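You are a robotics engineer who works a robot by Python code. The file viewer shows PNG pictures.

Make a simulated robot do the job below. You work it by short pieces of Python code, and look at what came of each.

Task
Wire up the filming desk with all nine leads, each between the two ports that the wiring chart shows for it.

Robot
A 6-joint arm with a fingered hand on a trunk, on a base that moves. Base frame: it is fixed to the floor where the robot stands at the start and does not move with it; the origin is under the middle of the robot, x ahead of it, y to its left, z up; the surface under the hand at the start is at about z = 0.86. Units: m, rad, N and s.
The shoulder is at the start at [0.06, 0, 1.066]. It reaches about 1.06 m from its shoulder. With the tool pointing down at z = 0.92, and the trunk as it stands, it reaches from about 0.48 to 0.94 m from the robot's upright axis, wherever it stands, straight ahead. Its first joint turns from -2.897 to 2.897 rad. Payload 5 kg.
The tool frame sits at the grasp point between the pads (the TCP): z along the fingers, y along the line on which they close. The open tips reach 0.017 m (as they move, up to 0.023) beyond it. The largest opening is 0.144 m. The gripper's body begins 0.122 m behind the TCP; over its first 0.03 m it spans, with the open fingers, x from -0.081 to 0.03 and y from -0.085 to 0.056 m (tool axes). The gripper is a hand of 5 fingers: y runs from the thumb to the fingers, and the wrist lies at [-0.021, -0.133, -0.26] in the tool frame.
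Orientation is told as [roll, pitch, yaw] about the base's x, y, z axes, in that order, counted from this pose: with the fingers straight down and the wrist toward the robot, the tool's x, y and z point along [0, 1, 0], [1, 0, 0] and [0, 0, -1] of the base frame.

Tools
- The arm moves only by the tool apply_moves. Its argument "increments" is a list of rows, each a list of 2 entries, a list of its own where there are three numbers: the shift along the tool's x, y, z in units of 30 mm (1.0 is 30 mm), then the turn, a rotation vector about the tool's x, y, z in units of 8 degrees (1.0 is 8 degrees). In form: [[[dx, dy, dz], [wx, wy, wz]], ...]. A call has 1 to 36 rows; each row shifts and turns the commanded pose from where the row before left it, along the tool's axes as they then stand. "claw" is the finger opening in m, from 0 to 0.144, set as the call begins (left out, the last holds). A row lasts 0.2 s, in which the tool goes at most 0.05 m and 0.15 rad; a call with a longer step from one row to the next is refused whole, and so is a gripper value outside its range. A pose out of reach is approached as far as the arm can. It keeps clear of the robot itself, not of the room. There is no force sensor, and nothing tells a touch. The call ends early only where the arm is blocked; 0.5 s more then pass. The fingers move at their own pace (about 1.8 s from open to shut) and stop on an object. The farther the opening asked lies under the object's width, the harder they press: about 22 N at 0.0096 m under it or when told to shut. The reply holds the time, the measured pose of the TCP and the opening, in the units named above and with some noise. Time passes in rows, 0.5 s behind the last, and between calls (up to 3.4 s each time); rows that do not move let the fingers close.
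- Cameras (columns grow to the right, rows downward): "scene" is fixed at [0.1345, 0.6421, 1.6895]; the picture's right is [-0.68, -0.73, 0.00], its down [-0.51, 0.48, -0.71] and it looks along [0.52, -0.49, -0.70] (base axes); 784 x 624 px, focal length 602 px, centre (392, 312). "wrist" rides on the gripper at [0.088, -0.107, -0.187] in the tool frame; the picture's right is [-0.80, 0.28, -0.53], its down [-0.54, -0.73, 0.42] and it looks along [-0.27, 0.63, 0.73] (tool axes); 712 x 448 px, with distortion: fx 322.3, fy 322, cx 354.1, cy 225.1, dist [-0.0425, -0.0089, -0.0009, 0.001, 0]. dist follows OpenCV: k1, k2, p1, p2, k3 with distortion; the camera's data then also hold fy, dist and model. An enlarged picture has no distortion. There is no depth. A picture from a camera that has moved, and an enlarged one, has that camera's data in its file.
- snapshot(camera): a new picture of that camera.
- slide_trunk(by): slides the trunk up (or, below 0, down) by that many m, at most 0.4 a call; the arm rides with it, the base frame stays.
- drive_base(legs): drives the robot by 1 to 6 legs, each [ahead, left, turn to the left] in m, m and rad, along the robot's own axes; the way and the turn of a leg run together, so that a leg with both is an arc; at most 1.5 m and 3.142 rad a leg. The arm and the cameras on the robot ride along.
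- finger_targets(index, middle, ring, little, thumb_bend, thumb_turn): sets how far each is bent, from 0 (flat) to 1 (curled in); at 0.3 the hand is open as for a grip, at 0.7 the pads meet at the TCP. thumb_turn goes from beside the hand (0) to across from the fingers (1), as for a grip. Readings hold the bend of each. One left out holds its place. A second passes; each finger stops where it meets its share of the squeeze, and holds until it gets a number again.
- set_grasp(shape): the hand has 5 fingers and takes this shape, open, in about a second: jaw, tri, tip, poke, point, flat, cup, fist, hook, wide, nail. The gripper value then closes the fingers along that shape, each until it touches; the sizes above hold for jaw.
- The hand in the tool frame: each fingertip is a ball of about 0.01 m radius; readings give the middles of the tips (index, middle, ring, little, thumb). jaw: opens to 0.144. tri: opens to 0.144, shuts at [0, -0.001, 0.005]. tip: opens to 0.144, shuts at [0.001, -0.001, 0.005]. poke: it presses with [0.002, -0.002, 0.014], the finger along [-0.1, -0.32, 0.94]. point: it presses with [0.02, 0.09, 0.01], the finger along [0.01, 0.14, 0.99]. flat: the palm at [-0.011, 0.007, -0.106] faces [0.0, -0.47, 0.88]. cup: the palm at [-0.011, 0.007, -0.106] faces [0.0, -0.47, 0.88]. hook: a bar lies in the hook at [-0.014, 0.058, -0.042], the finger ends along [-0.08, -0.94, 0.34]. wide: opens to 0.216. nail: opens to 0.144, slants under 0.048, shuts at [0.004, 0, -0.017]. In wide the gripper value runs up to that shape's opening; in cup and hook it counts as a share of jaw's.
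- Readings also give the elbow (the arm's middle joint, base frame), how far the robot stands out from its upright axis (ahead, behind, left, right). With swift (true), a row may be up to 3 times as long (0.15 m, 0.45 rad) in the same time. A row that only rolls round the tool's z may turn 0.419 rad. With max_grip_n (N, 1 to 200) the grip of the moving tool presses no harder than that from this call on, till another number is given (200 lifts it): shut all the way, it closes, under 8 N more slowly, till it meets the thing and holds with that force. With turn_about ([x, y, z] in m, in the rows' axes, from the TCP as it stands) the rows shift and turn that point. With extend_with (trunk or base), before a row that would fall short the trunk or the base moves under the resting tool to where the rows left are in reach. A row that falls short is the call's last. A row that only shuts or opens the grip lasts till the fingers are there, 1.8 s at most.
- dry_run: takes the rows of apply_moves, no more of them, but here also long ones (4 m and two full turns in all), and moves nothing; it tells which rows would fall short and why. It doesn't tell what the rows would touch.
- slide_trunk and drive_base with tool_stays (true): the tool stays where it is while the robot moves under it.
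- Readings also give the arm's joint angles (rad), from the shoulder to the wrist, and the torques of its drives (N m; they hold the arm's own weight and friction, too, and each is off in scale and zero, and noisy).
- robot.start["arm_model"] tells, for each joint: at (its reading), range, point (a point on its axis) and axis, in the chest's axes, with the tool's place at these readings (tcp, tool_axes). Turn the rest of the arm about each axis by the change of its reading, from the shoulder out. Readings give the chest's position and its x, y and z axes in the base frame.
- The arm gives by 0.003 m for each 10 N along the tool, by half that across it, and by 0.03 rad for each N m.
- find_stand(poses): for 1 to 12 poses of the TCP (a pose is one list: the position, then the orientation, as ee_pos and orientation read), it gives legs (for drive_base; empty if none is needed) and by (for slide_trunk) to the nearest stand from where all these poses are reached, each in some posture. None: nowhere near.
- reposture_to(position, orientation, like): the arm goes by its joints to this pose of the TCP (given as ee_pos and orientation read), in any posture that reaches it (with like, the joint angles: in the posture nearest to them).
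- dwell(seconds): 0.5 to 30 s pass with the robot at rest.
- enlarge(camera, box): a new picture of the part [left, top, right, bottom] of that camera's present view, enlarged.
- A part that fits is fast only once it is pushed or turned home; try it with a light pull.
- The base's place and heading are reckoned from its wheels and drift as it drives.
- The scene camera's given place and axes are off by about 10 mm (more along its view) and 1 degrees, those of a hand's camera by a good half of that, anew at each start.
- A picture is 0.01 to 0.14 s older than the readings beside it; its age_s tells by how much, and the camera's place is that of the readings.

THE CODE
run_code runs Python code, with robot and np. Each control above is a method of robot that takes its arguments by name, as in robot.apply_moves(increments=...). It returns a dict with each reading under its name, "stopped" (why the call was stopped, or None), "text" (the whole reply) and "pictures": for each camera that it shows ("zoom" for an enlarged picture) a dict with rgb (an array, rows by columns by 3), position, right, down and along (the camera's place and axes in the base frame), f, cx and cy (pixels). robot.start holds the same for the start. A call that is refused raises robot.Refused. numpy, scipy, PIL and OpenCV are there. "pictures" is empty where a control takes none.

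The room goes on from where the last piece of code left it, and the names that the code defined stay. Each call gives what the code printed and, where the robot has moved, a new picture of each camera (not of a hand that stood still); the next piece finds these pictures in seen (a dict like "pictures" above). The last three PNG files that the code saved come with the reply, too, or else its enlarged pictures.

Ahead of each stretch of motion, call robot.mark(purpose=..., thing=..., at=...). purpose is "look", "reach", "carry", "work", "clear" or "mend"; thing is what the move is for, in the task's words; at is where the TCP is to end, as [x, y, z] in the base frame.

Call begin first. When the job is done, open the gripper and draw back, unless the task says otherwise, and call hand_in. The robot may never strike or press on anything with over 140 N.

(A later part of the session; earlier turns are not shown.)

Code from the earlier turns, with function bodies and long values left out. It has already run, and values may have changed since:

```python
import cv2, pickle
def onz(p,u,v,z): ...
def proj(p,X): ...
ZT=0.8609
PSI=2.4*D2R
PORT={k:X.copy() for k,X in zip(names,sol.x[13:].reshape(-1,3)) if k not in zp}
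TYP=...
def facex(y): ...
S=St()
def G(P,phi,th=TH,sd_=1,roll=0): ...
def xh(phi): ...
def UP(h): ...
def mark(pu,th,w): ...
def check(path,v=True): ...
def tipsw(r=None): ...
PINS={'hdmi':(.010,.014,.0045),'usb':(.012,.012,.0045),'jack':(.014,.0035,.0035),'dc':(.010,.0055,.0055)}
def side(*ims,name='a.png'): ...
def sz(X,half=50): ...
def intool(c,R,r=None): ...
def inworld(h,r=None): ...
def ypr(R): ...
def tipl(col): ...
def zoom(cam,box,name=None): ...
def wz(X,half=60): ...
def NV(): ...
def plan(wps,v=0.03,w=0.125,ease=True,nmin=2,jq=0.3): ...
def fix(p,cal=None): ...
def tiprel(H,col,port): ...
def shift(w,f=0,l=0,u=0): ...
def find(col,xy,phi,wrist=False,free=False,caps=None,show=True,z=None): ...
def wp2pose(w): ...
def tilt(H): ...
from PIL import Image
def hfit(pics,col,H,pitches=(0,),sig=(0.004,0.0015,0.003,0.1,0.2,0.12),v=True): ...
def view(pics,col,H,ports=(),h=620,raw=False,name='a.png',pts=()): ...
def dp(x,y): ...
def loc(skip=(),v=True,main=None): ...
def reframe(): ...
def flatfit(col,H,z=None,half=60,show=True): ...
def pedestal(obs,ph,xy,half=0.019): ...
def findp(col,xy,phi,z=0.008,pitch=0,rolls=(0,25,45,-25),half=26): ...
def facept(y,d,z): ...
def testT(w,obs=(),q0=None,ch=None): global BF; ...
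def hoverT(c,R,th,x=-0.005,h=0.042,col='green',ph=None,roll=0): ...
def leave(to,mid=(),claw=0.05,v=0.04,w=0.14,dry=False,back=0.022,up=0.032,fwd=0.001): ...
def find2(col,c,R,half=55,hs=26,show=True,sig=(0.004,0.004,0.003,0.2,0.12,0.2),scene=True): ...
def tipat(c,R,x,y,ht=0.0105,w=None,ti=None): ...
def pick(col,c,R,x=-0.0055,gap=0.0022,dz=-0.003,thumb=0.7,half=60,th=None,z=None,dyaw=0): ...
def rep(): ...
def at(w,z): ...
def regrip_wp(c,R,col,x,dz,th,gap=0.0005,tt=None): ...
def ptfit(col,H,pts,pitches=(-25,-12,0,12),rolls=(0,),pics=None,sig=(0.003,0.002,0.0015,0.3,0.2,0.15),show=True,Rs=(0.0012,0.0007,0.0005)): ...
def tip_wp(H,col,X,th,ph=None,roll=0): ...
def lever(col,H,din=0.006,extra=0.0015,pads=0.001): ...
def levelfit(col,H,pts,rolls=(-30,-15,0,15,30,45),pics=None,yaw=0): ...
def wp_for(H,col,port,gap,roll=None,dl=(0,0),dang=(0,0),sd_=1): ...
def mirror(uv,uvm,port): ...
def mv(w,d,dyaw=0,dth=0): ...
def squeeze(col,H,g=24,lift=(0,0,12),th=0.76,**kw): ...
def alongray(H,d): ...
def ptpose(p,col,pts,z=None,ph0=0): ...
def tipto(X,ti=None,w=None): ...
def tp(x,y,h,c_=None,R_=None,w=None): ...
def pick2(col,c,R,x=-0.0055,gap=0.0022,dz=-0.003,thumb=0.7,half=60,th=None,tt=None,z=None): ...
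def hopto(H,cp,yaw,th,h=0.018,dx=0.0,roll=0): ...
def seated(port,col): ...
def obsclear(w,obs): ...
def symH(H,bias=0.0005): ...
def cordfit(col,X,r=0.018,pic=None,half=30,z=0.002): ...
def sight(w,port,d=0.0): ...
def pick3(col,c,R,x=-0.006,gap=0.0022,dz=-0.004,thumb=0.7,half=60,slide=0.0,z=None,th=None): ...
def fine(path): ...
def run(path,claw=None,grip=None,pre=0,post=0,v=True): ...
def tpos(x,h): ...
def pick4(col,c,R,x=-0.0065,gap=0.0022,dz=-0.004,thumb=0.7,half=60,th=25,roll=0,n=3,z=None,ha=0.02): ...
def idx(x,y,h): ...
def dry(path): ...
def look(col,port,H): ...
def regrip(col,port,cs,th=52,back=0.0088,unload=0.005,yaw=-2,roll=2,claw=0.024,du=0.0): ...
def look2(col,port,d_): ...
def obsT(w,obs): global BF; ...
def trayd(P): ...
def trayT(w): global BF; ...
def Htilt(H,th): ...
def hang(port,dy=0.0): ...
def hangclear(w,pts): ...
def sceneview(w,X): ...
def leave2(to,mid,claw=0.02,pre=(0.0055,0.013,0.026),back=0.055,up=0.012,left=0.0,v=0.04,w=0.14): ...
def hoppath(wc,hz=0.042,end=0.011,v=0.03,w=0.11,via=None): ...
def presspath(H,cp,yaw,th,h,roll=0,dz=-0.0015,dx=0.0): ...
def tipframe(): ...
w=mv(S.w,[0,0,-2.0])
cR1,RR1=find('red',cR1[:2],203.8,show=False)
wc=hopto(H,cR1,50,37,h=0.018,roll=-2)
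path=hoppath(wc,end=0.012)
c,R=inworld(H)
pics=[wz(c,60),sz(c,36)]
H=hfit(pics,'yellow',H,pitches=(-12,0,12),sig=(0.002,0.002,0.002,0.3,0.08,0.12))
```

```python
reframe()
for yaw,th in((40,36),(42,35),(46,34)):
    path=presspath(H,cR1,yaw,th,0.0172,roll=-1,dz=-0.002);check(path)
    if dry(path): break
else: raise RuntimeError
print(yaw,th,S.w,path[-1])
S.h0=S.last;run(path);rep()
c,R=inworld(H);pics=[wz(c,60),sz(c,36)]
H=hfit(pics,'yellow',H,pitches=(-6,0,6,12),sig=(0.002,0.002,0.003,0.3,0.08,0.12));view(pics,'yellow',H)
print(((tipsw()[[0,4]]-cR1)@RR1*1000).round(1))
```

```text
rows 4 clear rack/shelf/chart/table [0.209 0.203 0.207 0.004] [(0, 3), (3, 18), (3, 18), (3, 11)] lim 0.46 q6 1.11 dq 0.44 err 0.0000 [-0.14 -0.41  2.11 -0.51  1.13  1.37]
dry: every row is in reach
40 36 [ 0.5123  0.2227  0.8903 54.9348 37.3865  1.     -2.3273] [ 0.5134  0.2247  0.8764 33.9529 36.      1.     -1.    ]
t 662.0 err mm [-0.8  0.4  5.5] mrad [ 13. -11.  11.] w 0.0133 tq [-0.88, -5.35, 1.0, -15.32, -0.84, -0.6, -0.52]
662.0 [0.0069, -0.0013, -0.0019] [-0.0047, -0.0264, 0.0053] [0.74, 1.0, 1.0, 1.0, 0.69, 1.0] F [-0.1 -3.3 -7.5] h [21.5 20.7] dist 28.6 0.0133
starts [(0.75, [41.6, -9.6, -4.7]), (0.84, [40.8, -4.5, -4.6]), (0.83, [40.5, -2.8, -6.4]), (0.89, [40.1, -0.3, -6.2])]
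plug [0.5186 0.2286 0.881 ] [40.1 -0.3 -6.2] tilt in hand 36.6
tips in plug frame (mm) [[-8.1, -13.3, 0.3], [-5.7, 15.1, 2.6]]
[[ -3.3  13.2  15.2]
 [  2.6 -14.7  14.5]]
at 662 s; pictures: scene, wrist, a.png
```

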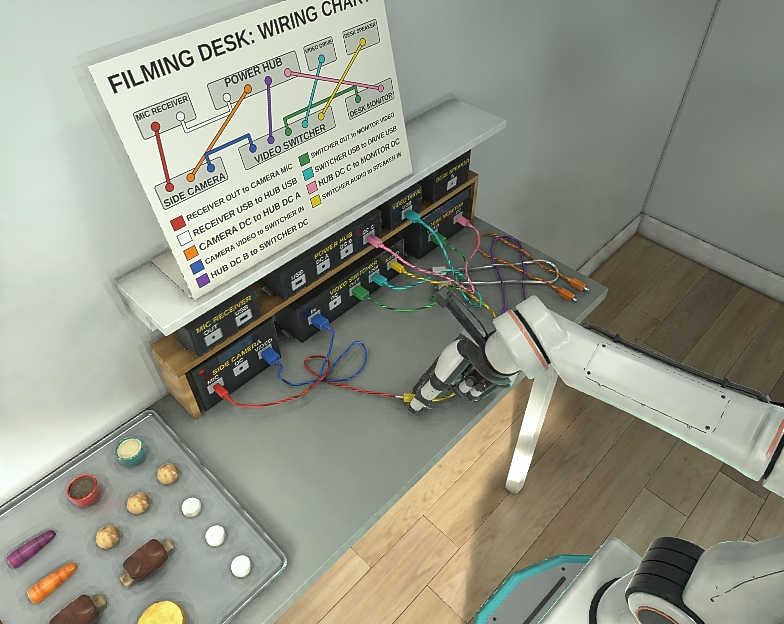

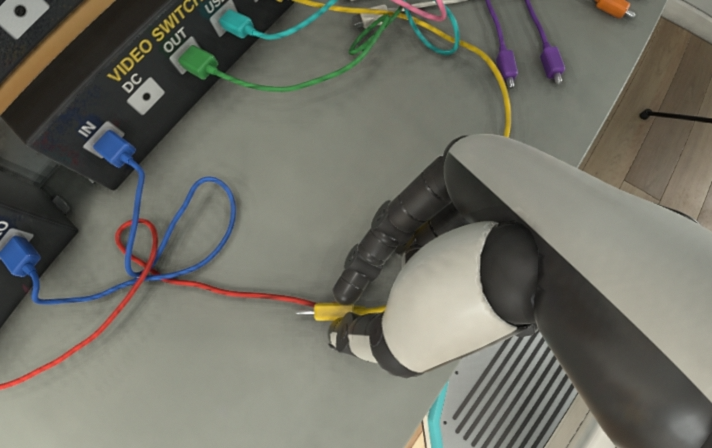

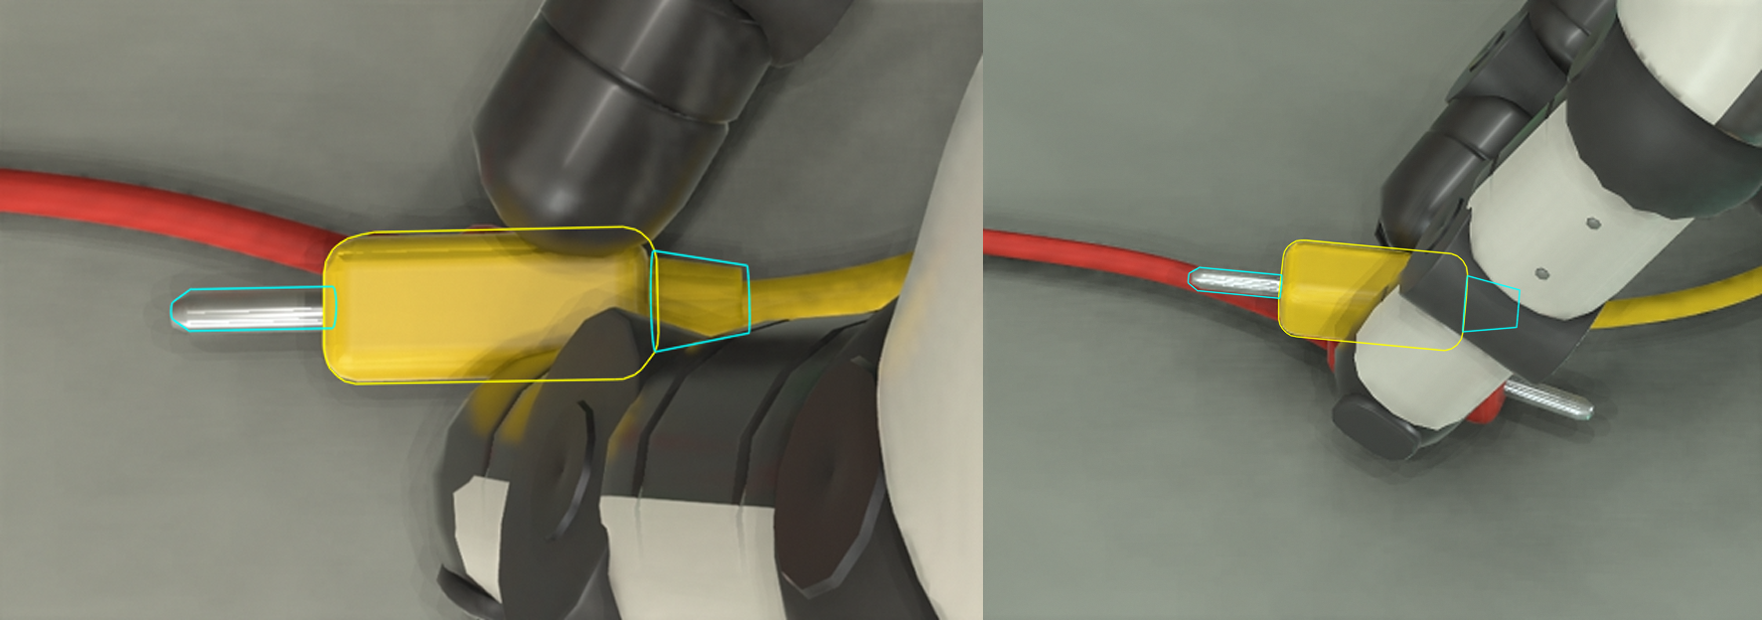

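```python
w=mv(S.w,[0,0,-4.0])
r=run([(S.w+w)/2,w]);rep()
c,R=inworld(H);c[2]=ZT+0.019;H=intool(c,R);pics=[wz(c,60),sz(c,36)]
H=hfit(pics,'yellow',H,pitches=(0,3),sig=(0.002,0.002,0.003,0.3,0.08,0.12));view(pics,'yellow',H)
```

```text
t 662.9 err mm [-2.9 -0.4  4.9] mrad [17. -9. 14.] w 0.0112 tq [0.24, -6.41, 0.51, -16.23, -1.03, -1.09, -0.46]
662.9 [0.0072, -0.0027, -0.0021] [-0.0052, -0.0253, 0.0056] [0.74, 1.0, 1.0, 1.0, 0.69, 1.0] F [ 1.  -4.6 -5.9] h [17.7 15.3] dist 26.9 0.0112
starts [(0.79, [40.9, 1.0, -3.7]), (0.79, [40.9, 1.6, -3.8])]
plug [0.5179 0.2292 0.8802] [40.9  1.6 -3.8] tilt in hand 38.6
tips in plug frame (mm) [[-9.8, -12.1, -2.4], [-7.9, 14.8, -3.0]]
at 663 s; pictures: scene, wrist, a.png
```

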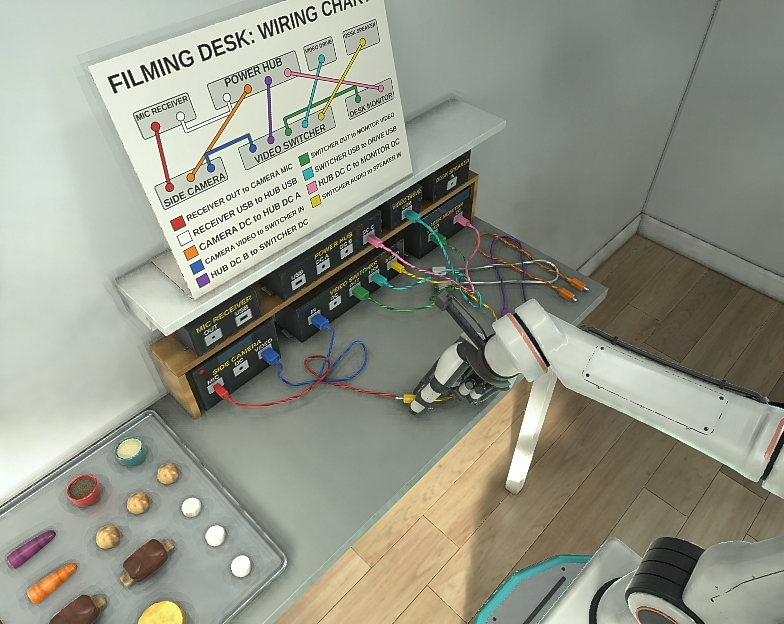

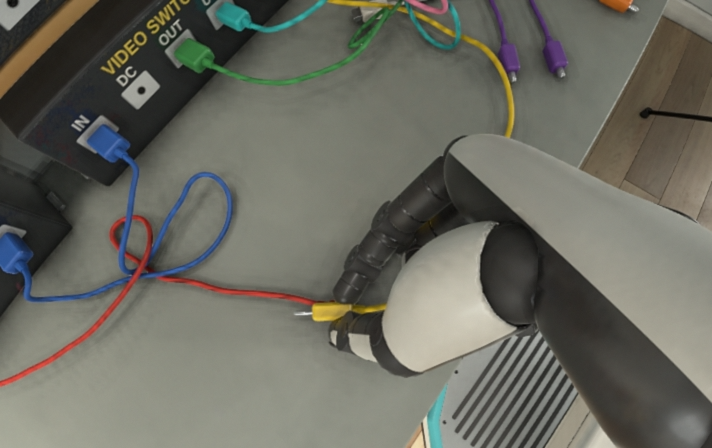

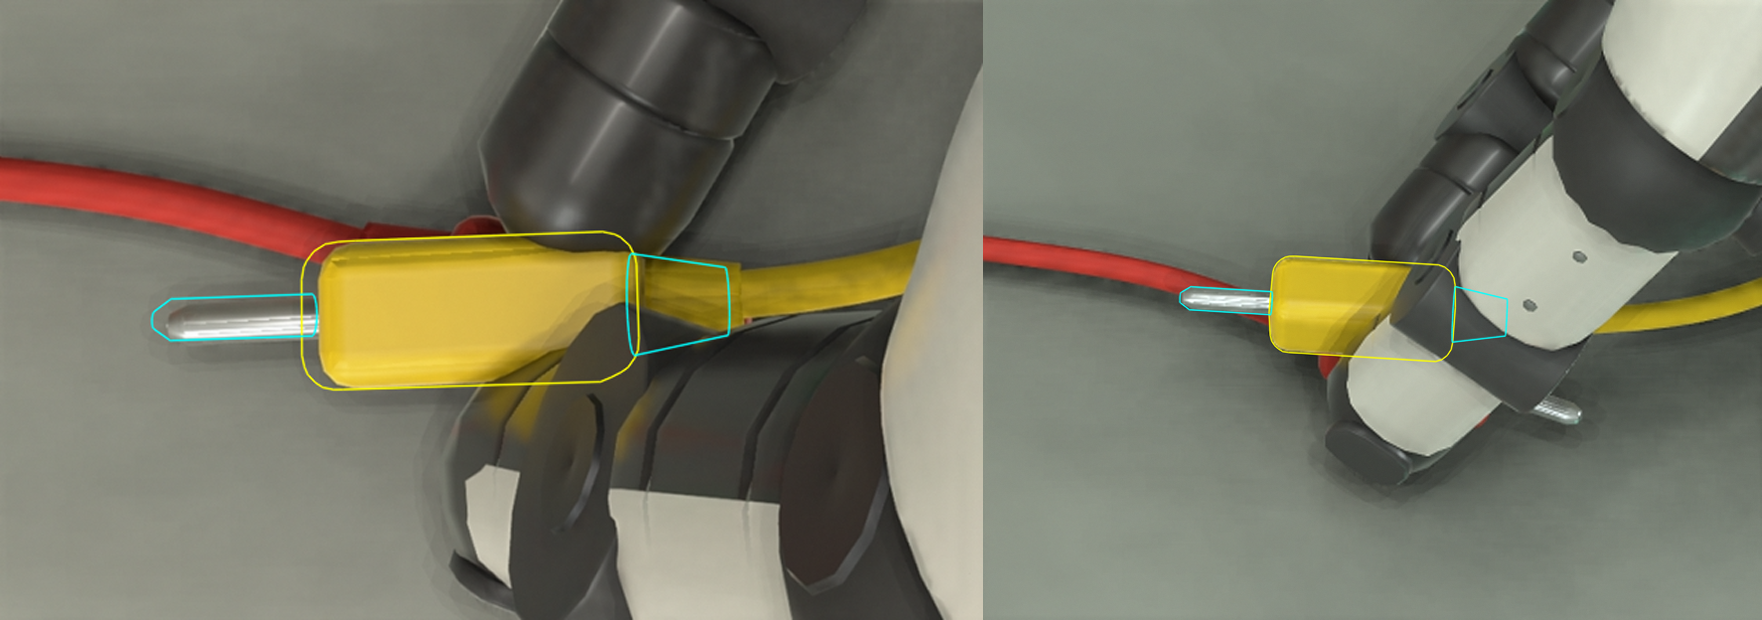

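```python
c,R=inworld(H);H=intool(c-0.0012*xh(41)-UP(0.001),R)
mark('carry',S.thing,mv(S.w,[4,0,18]))
H=squeeze('yellow',H,lift=(4,0,18),n=2,g=20)
```

```text
t 663.8 err mm [-3.  -1.1  1.5] mrad [12. -7. 12.] w 0.0095 tq [-0.13, -8.73, 0.81, -18.86, -0.87, -1.61, -0.25]
663.8 [0.0069, -0.0025, -0.0011] [-0.005, -0.0219, 0.0063] [0.74, 1.0, 1.0, 1.0, 0.7, 1.0] F [ 1.  -4.1 -1.1] h [31.3 27.9] dist 23.9 0.0095
664.7 [0.008, 0.0019, 0.0002] [-0.006, -0.0159, 0.0039] [0.73, 1.0, 1.0, 1.0, 0.69, 1.0] F [ 0.8 -3.9 -1.7] h [29.  26.9] dist 22.9 0.0081
starts [(0.7, [51.7, 0.1, -7.5]), (0.65, [51.0, 2.7, -7.8])]
plug [0.5225 0.2247 0.8923] [51.7  0.1 -7.5] tilt in hand 36.8
tips in plug frame (mm) [[-9.4, -10.7, -3.5], [-8.3, 12.2, -2.6]]
at 665 s; pictures: scene, wrist, a.png
```

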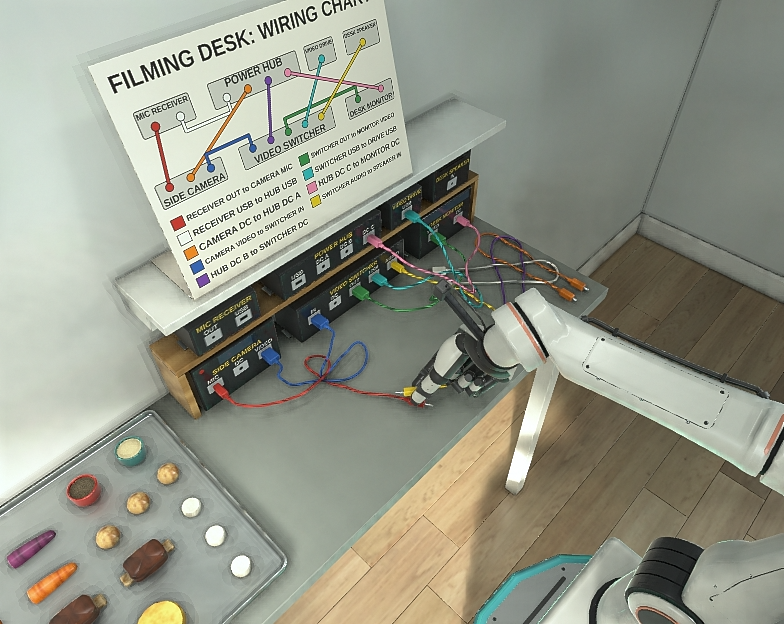

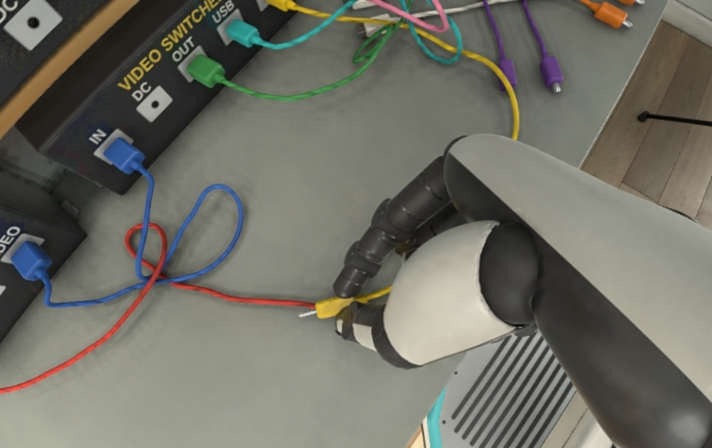

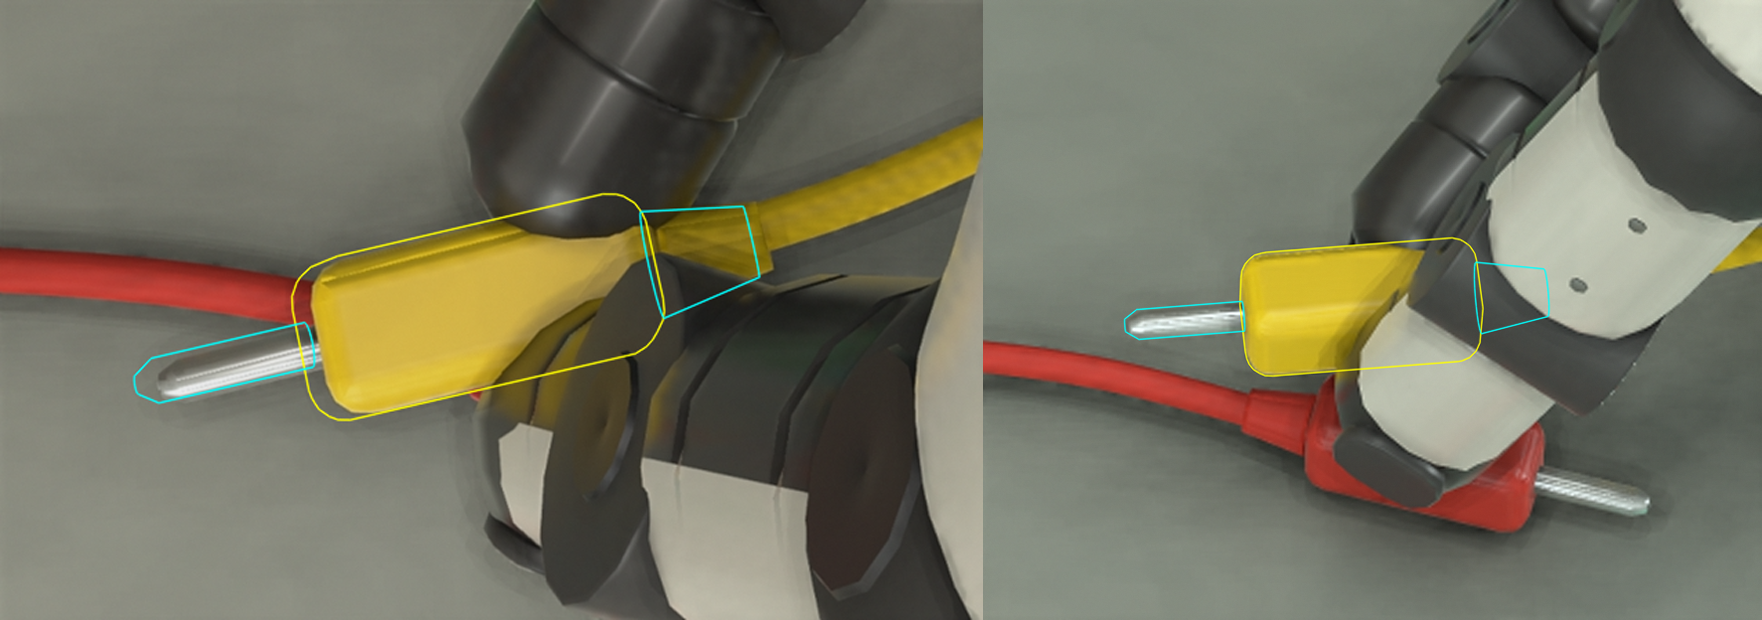

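```python
H=hfit(S.pics[:1],'yellow',H,pitches=(-3,3),sig=(0.002,0.002,0.0008,0.2,0.04,0.12))
reframe();print(S.w,tilt(H))
for th in(52,58):
  for ro in(-15,0,15):
    w=wp_for(Htilt(H,th),'yellow','spk_in',-0.013,roll=ro);print(th,ro,sight(w,'spk_in'),sceneview(w,PORT['spk_in']),hangclear(w,hang('drv_usb',-0.02)));check([w])
wl=tip_wp(H,'yellow',facept(-0.12,0.044+0.016,1.10-0.010),63,roll=0);print(wl,ypr(wp2pose(wl)[1]@H[1]));check([wl,shift(wl,0.024),shift(wl,0.022,0,0.022)])
X=facept(-0.12,0.044,1.10);p=sz(X,30);q=fix(p);im=p['rgb'].copy()
for z in(1.10,1.118):
    a,b=[proj(q,facept(y,0.044,z)) for y in(-0.2,-0.04)];cv2.line(im,tuple(int(v) for v in a),tuple(int(v) for v in b),(255,0,0),1)
side(im,p['rgb'])
```

```text
starts [(0.73, [51.8, -2.5, -8.6]), (0.83, [51.3, 3.3, -6.2])]
plug [0.5216 0.2236 0.8918] [51.3  3.3 -6.2] tilt in hand 40.2
tips in plug frame (mm) [[-7.8, -10.9, -3.2], [-6.7, 12.0, -2.8]]
[ 0.52    0.219   0.8875 48.3032 38.1582  1.     -5.5012] 42.19814391108618
52 -15 (-0.004, array([-0.092,  0.054,  0.21 ])) (0.008, 6) (0.083, 5)
rows 1 clear rack/shelf/chart/table [0.009 0.02  0.064 0.117] [(0, 1), (0, 6), (0, 7), (0, 13)] lim 1.17 q6 1.16 dq 0.79 err 0.0000 [ 0.29  0.22  1.29 -0.8   1.16  1.83]
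52 0 (-0.005, array([-0.092, -0.002,  0.217])) (0.023, 6) (0.09, 5)
rows 1 clear rack/shelf/chart/table [0.009 0.013 0.072 0.114] [(0, 1), (0, 6), (0, 6), (0, 11)] lim 1.08 q6 1.35 dq 0.97 err 0.0000 [ 0.38  0.3   1.11 -0.55  1.35  1.63]
52 15 (-0.003, array([-0.092, -0.058,  0.209])) (0.038, 6) (0.098, 5)
rows 1 clear rack/shelf/chart/table [0.009 0.01  0.085 0.11 ] [(0, 1), (0, 6), (0, 6), (0, 11)] lim 0.89 q6 1.60 dq 1.16 err 0.0000 [ 0.48  0.41  0.92 -0.37  1.6   1.48]
58 -15 (0.008, array([-0.115,  0.053,  0.202])) (0.013, 6) (0.083, 5)
rows 1 clear rack/shelf/chart/table [0.009 0.028 0.071 0.108] [(0, 1), (0, 6), (0, 6), (0, 13)] lim 1.07 q6 0.96 dq 0.66 err 0.0000 [ 0.31  0.15  1.42 -0.73  0.96  1.94]
58 0 (0.007, array([-0.115, -0.001,  0.208])) (0.025, 6) (0.089, 5)
rows 1 clear rack/shelf/chart/table [0.009 0.022 0.077 0.106] [(0, 1), (0, 6), (0, 6), (0, 11)] lim 1.24 q6 1.14 dq 0.81 err 0.0000 [ 0.4   0.22  1.27 -0.44  1.14  1.72]
58 15 (0.009, array([-0.115, -0.055,  0.201])) (0.038, 6) (0.095, 14)
rows 1 clear rack/shelf/chart/table [0.009 0.019 0.088 0.102] [(0, 1), (0, 6), (0, 6), (0, 11)] lim 1.08 q6 1.37 dq 0.96 err 0.0000 [ 0.49  0.31  1.12 -0.24  1.37  1.57]
[ 0.6737 -0.1209  1.0747 -0.3828 63.      1.      0.    ] [  2.4 -20.8  -2. ]
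rows 3 clear rack/shelf/chart/table [0.055 0.015 0.069 0.169] [(1, 1), (2, 1), (2, 5), (0, 13)] lim 1.17 q6 1.14 dq 0.69 err 0.0000 [ 0.44  0.09  1.25 -0.4   1.23  1.64]
at 665 s; pictures: a.png
```

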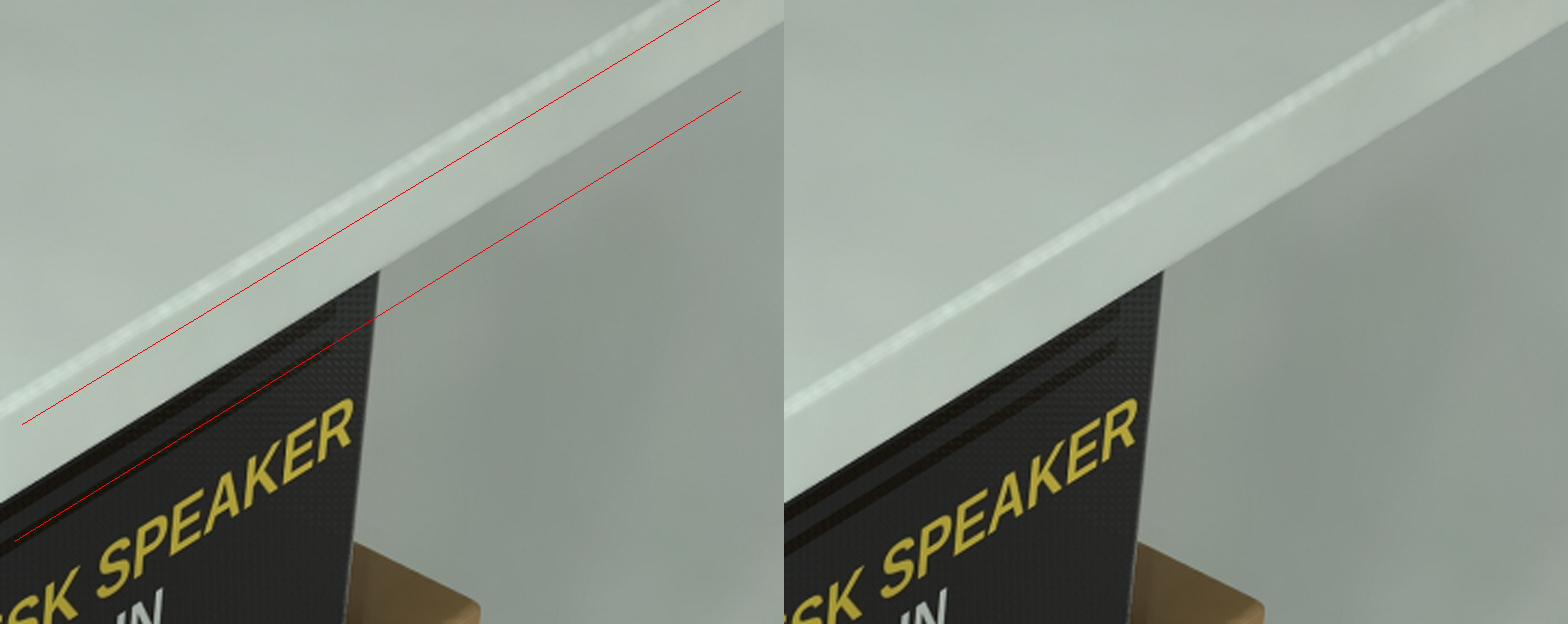

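```python
def edge_dz(q,uv,zs):
    out=[]
    for z in zs:
        X=onz(q,uv[0],uv[1],z);out.append((z,round(float((facex(X[1])-X[0])*np.cos(PSI)),4),round(float(X[1]),3)))
    return out
print('lower',edge_dz(q,(379,270),(1.098,1.102,1.106,1.11)));print('top',edge_dz(q,(379,190),(1.116,1.12,1.124)))
qs=q
wl=tip_wp(H,'yellow',facept(-0.115,0.044+0.018,1.095),63,roll=0)
wps=[mv(S.w,[10,-15,40],-5,1),G([0.56,0.08,1.01],20,44,1,-2),G([0.60,-0.07,1.07],3,58,1,0),shift(wl,-0.02,0.006,0),wl]
path=plan(wps,v=0.035,w=0.125);b=check(path);print([hangclear(w,hang('drv_usb',-0.02))[0] for w in path])
if b[0][:3].min()>0.01 and dry(path):
    mark('carry',S.thing,wl);S.h0=S.last;run(path);rep()
    loc(main='spk_in');c,R=inworld(H);pics=[wz(c+0.012*NV(),70),sz(c+0.012*NV(),30)]
    H=hfit(pics,'yellow',H,pitches=(-8,0,8),sig=(0.002,0.002,0.0015,0.3,0.08,0.1));view(pics,'yellow',H)
    c,R=inworld(H);t=c+R@tipl('yellow');print('tip d',facex(t[1])-t[0],'z',t[2])
```

```text
lower [(1.098, 0.0346, -0.129), (1.102, 0.0386, -0.124), (1.106, 0.0425, -0.118), (1.11, 0.0464, -0.113)]
top [(1.116, 0.0392, -0.121), (1.12, 0.0432, -0.116), (1.124, 0.0472, -0.11)]
rows 15 clear rack/shelf/chart/table [0.081 0.043 0.084 0.034] [(14, 1), (14, 1), (14, 5), (0, 11)] lim 0.54 q6 1.16 dq 0.08 err 0.0000 [ 0.45  0.    1.39 -0.37  1.16  1.65]
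[0.2, 0.194, 0.18, 0.167, 0.158, 0.144, 0.128, 0.12, 0.12, 0.123, 0.127, 0.13, 0.129, 0.126, 0.125]
dry: every row is in reach
t 668.9 err mm [-0.4 -2.3 -2.1] mrad [13. -4.  5.] w 0.0081 tq [-1.01, -19.29, 0.55, -19.0, -0.51, -1.9, -0.33]
668.9 [0.0084, 0.0028, 0.0] [-0.0062, -0.0149, 0.0041] [0.73, 1.0, 1.0, 1.0, 0.69, 1.0] F [-7.8  4.1  7.2] h [216.1 215.7] dist 23.3 0.0081
loc d [0.7 0.3 0.5] [ 0. -1.  0.] +- [1.5 0.9 1.7] {'spk_in': 0.0}
starts [(0.87, [5.1, -24.8, -2.7]), (0.81, [4.4, -23.2, 1.0]), (0.64, [-2.6, -16.9, -0.3])]
plug [ 0.6776 -0.1185  1.0841] [  5.1 -24.8  -2.7] tilt in hand 38.4
tips in plug frame (mm) [[-9.0, -11.2, -3.3], [-7.2, 12.1, -3.4]]
tip d 0.0625651261774468 z 1.0958219790540151
at 669 s; pictures: scene, wrist, a.png
```

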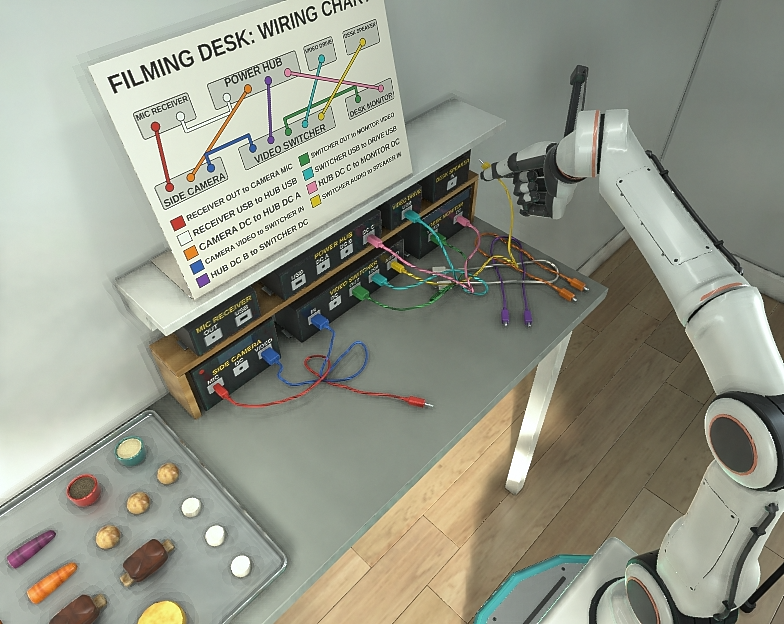

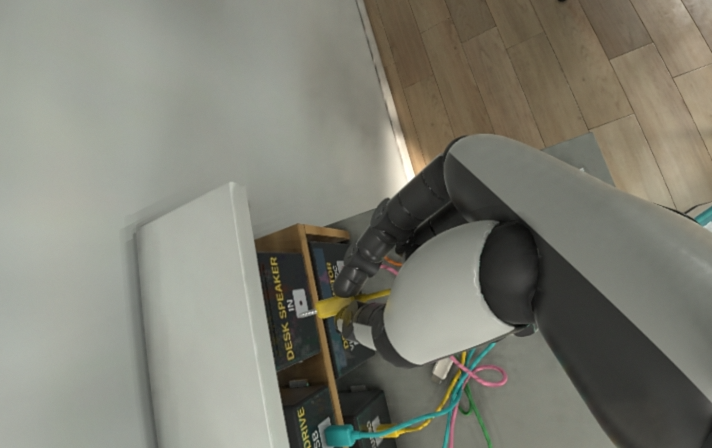

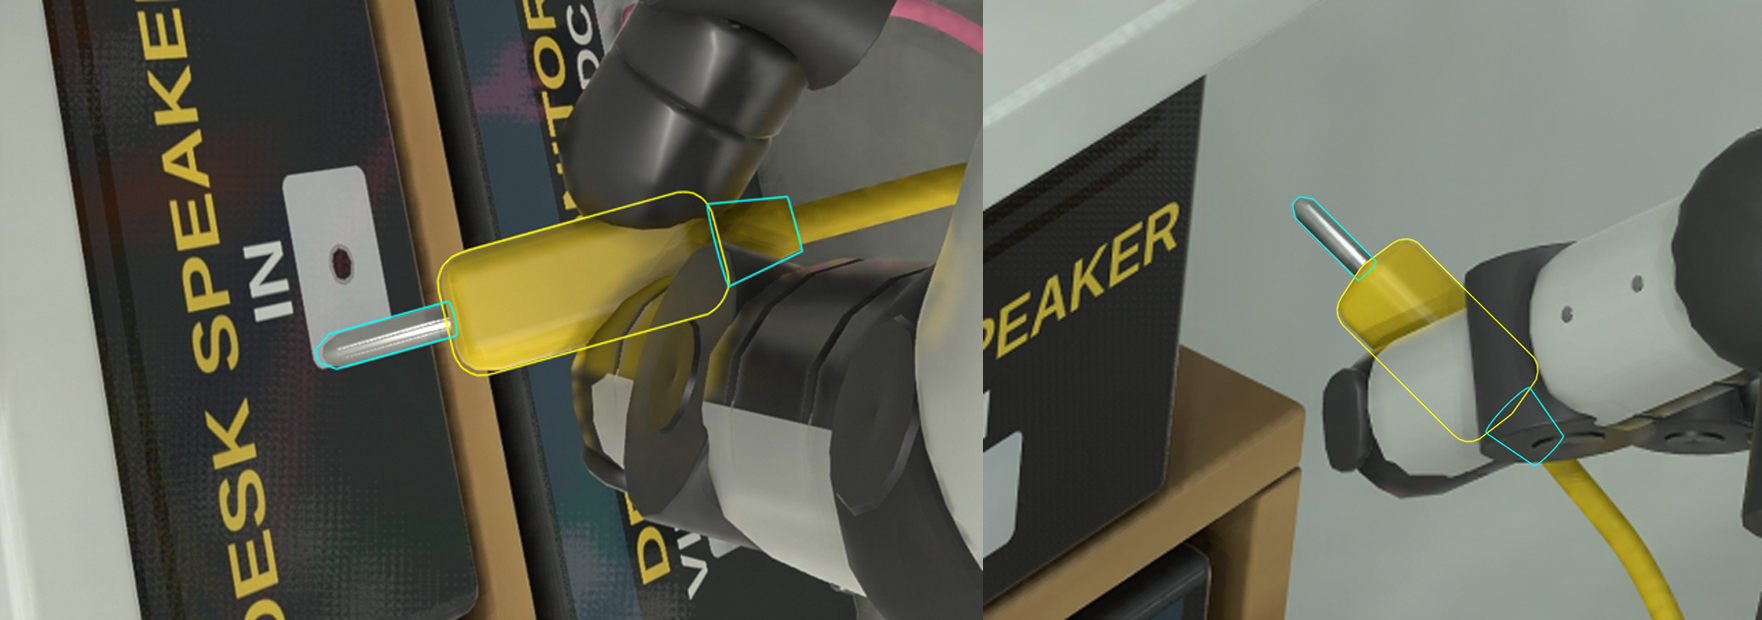

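```python
i,uv=dp(97,320)[:2];print('wrist',edge_dz(fix(S.pics[i]),uv,(1.094,1.098,1.102,1.106,1.11)))
i,uv=dp(1205,75)[:2];print('scene',edge_dz(fix(S.pics[i]),uv,(1.094,1.098,1.102,1.106,1.11)))
# the shelf's end corner, seen by both
a=zoom('wrist',[215,165,275,203]);b=zoom('scene',[480,95,525,140]);h=620
S.cp=[a,b];Image.fromarray(np.hstack([cv2.resize(i,(int(round(i.shape[1]*h/i.shape[0])),h),interpolation=cv2.INTER_CUBIC) for i in(a['rgb'],b['rgb'])])).save('a.png');print(a['rgb'].shape,b['rgb'].shape)
```

```text
wrist [(1.094, 0.0324, -0.124), (1.098, 0.0362, -0.124), (1.102, 0.04, -0.124), (1.106, 0.0438, -0.124), (1.11, 0.0476, -0.124)]
scene [(1.094, 0.0309, -0.134), (1.098, 0.0348, -0.129), (1.102, 0.0387, -0.124), (1.106, 0.0426, -0.118), (1.11, 0.0465, -0.113)]
(449, 712, 3) (624, 784, 3)
at 669 s; pictures: a.png
```

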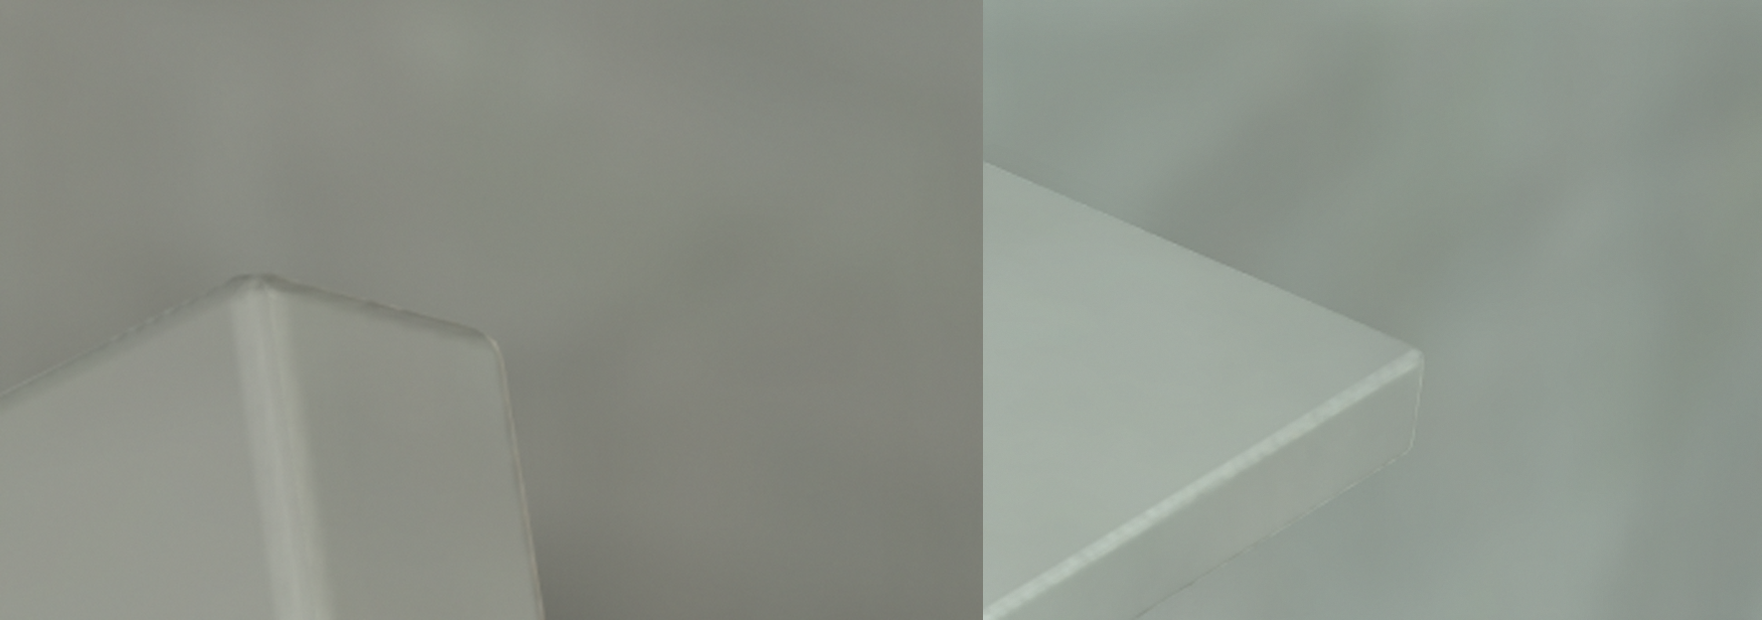

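```python
def tri2(qa,ua,qb,ub):
    A=np.zeros((3,3));B=np.zeros(3);L=[]
    for q,u in((qa,ua),(qb,ub)):
        o=np.array(q['position']);d=onz(q,u[0],u[1],0.5)-o;d/=np.linalg.norm(d);M=np.eye(3)-np.outer(d,d);A+=M;B+=M@o;L.append((o,M))
    X=np.linalg.solve(A,B);return X,[round(1000*float(np.linalg.norm(M@(X-o))),2) for o,M in L]
sa=620/449;sb=620/624
for nm,ua,ub in(('low',(494,338),(1410-983,452)),('top',(258,280),(1418-983,355))):
    X,e=tri2(fix(S.cp[0]),np.array(ua)/sa,fix(S.cp[1]),np.array(ub)/sb);print(nm,X,e,'d',(facex(X[1])-X[0])*np.cos(PSI))
```

```text
low [ 0.7263 -0.2191  1.1069] [0.03, 0.03] d 0.04352547454266154
top [ 0.727  -0.2192  1.1207] [0.33, 0.33] d 0.04280050282188814
at 669 s; pictures: none, as the robot has not moved
```

```python
def lever2(col,H,d0=0.0435,Z0=1.105,din=0.008,extra=0.0015,pads=-0.003):
    c,R=inworld(H);t=c+R@tipl(col);pn=tipsw()[[0,4]].mean(0);L=np.linalg.norm(t-pn);reach=(t-pn)@NV();pl=PINS[TYP[col]][0]
    f=(facex(t[1])-t[0])*np.cos(PSI)-d0+din;back=max(0,din+L-reach-(pl-0.004));up=Z0-PINS[TYP[col]][2]/2+pads+extra-pn[2]
    wa=shift(S.w,f);print('in %.1f back %.1f up %.1f'%(1000*f,1000*back,1000*up))
    path=[shift(S.w,f*0.45),shift(S.w,f*0.85,0,0.0005),shift(wa,0,0,0.003)]+[shift(wa,-back*(1-(1-k)**2),0,up*k) for k in(0.35,0.6,0.82,0.95,1)];check(path)
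    S.h0=S.last;return run(path)
mark('work',S.thing,shift(S.w,0.024,0,0.025))
r=lever2('yellow',H);rep()
pn=tipsw()[[0,4]].mean(0);print('pinch d',facex(pn[1])-pn[0],'z',pn[2])
H2=Htilt(H,63);c,R=inworld(H2);pics=[wz(c,55),sz(c,28)]
H2=hfit(pics,'yellow',H2,pitches=(-8,0,8),sig=(0.002,0.002,0.002,0.3,0.08,0.1));view(pics,'yellow',H2)
```

```text
in 27.0 back 2.9 up 24.1
rows 8 clear rack/shelf/chart/table [0.055 0.015 0.065 0.174] [(2, 1), (5, 1), (2, 5), (0, 13)] lim 1.20 q6 1.16 dq 0.04 err 0.0000 [ 0.43  0.09  1.23 -0.42  1.25  1.64]
t 671.0 err mm [-0.8 -1.8 -1.8] mrad [12. -1.  4.] w 0.006 tq [-0.49, -21.22, 0.9, -19.55, -0.4, -2.11, -0.27]
671.0 [0.0076, 0.003, 0.0004] [-0.0056, -0.0121, 0.0041] [0.72, 1.0, 1.0, 1.0, 0.69, 1.0] F [-0.9  0.2  1.7] h [239.7 238.8] dist 20.4 0.006
pinch d 0.07107493025384137 z 1.1004577885730547
starts [(0.53, [5.1, -6.2, -0.6]), (0.51, [4.4, -0.5, 1.1]), (0.5, [4.3, 4.2, 2.5])]
plug [ 0.7027 -0.118   1.1021] [ 5.1 -6.2 -0.6] tilt in hand 56.9
tips in plug frame (mm) [[-9.1, -10.0, -0.3], [-7.5, 10.3, -1.1]]
at 672 s; pictures: scene, wrist, a.png
```

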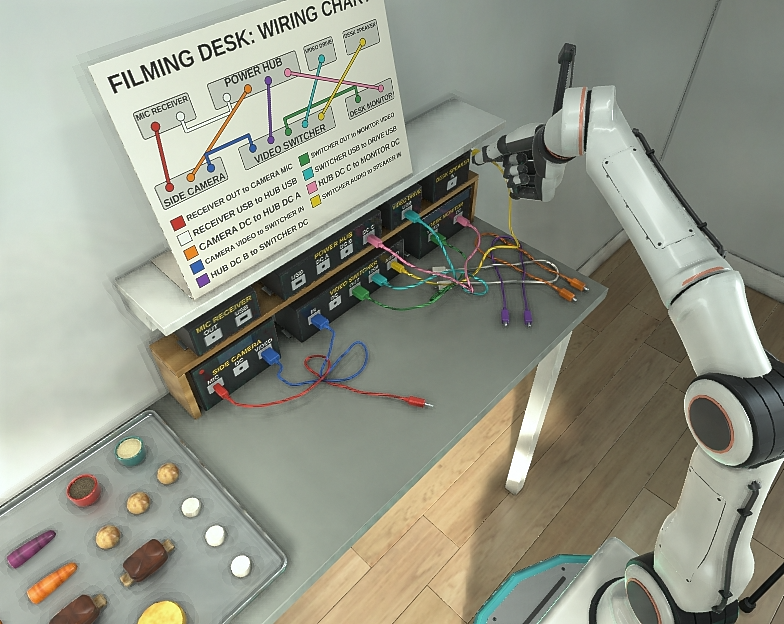

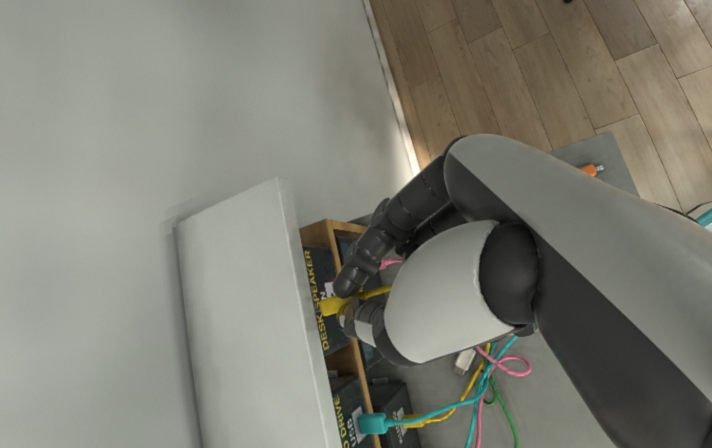

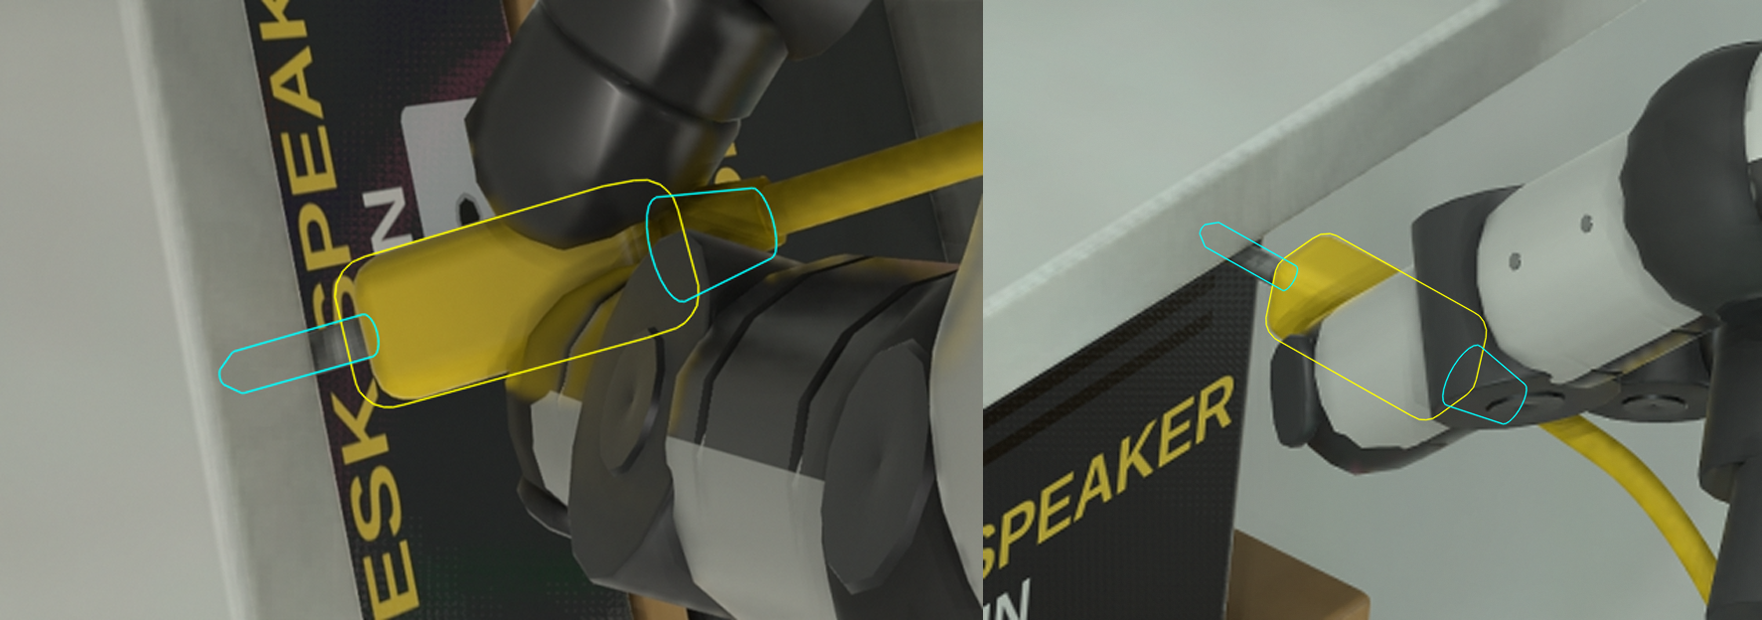

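```python
H=Htilt(H2,56);reframe();S.hroll=-8
ws=wp_for(H,'yellow','spk_in',0.013);print(S.w,ws,sight(ws,'spk_in'))
path=plan([shift(S.w,-0.002,0,-0.02),shift(ws,-0.014,0,0.012),ws],v=0.022,w=0.1);b=check(path)
if b[0][:3].min()>0.005:
    mark('carry',S.thing,ws);run(path);rep()
    loc(main='spk_in');c,R=inworld(H);pics=[wz(c+0.010*NV(),58),sz(c+0.014*NV(),22)]
    H=hfit(pics,'yellow',H,pitches=(-8,0,8),sig=(0.002,0.002,0.002,0.3,0.08,0.1));print(tiprel(H,'yellow','spk_in'));view(pics,'yellow',H,['spk_in'])
```

```text
[ 0.6953 -0.1167  1.1022 -0.1117 63.5022  1.     -3.1439] [ 0.7165 -0.1261  1.0074 -2.3499 58.6041  1.     -8.    ] (0.017, array([-0.14 ,  0.023,  0.212]))
rows 7 clear rack/shelf/chart/table [0.036 0.018 0.069 0.111] [(6, 1), (0, 1), (0, 5), (6, 13)] lim 1.15 q6 1.08 dq 0.07 err 0.0000 [ 0.36  0.12  1.4  -0.57  1.08  1.84]
t 673.6 err mm [-0.1 -0.6 -1.6] mrad [13. -6.  9.] w 0.006 tq [0.07, -21.02, 0.69, -18.84, -0.97, -2.05, -0.22]
673.6 [0.0084, 0.0032, -0.0001] [-0.0056, -0.0121, 0.0041] [0.72, 1.0, 1.0, 1.0, 0.69, 1.0] F [-1.7 -1.4  1.1] h [146.5 143.3] dist 21.2 0.006
loc d [0.8 0.1 1.1] [2. 1. 1.] +- [1.2 0.4 1.5] {'spk_in': 0.0, 'mon_vid': 0.02}
starts [(0.17, [49.7, 19.0, 86.6]), (0.21, [40.8, 23.7, 31.4]), (0.17, [47.4, 22.2, 10.1])]
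plug [ 0.738  -0.1192  1.0083] [40.8 23.7 31.4] tilt in hand 84.4
tips in plug frame (mm) [[-25.9, -5.5, -9.1], [-11.6, 9.0, -14.8]]
(array([ -7.42,  22.04, -11.04]), array([40.8, 23.7, 31.4]))
at 674 s; pictures: scene, wrist, a.png
```

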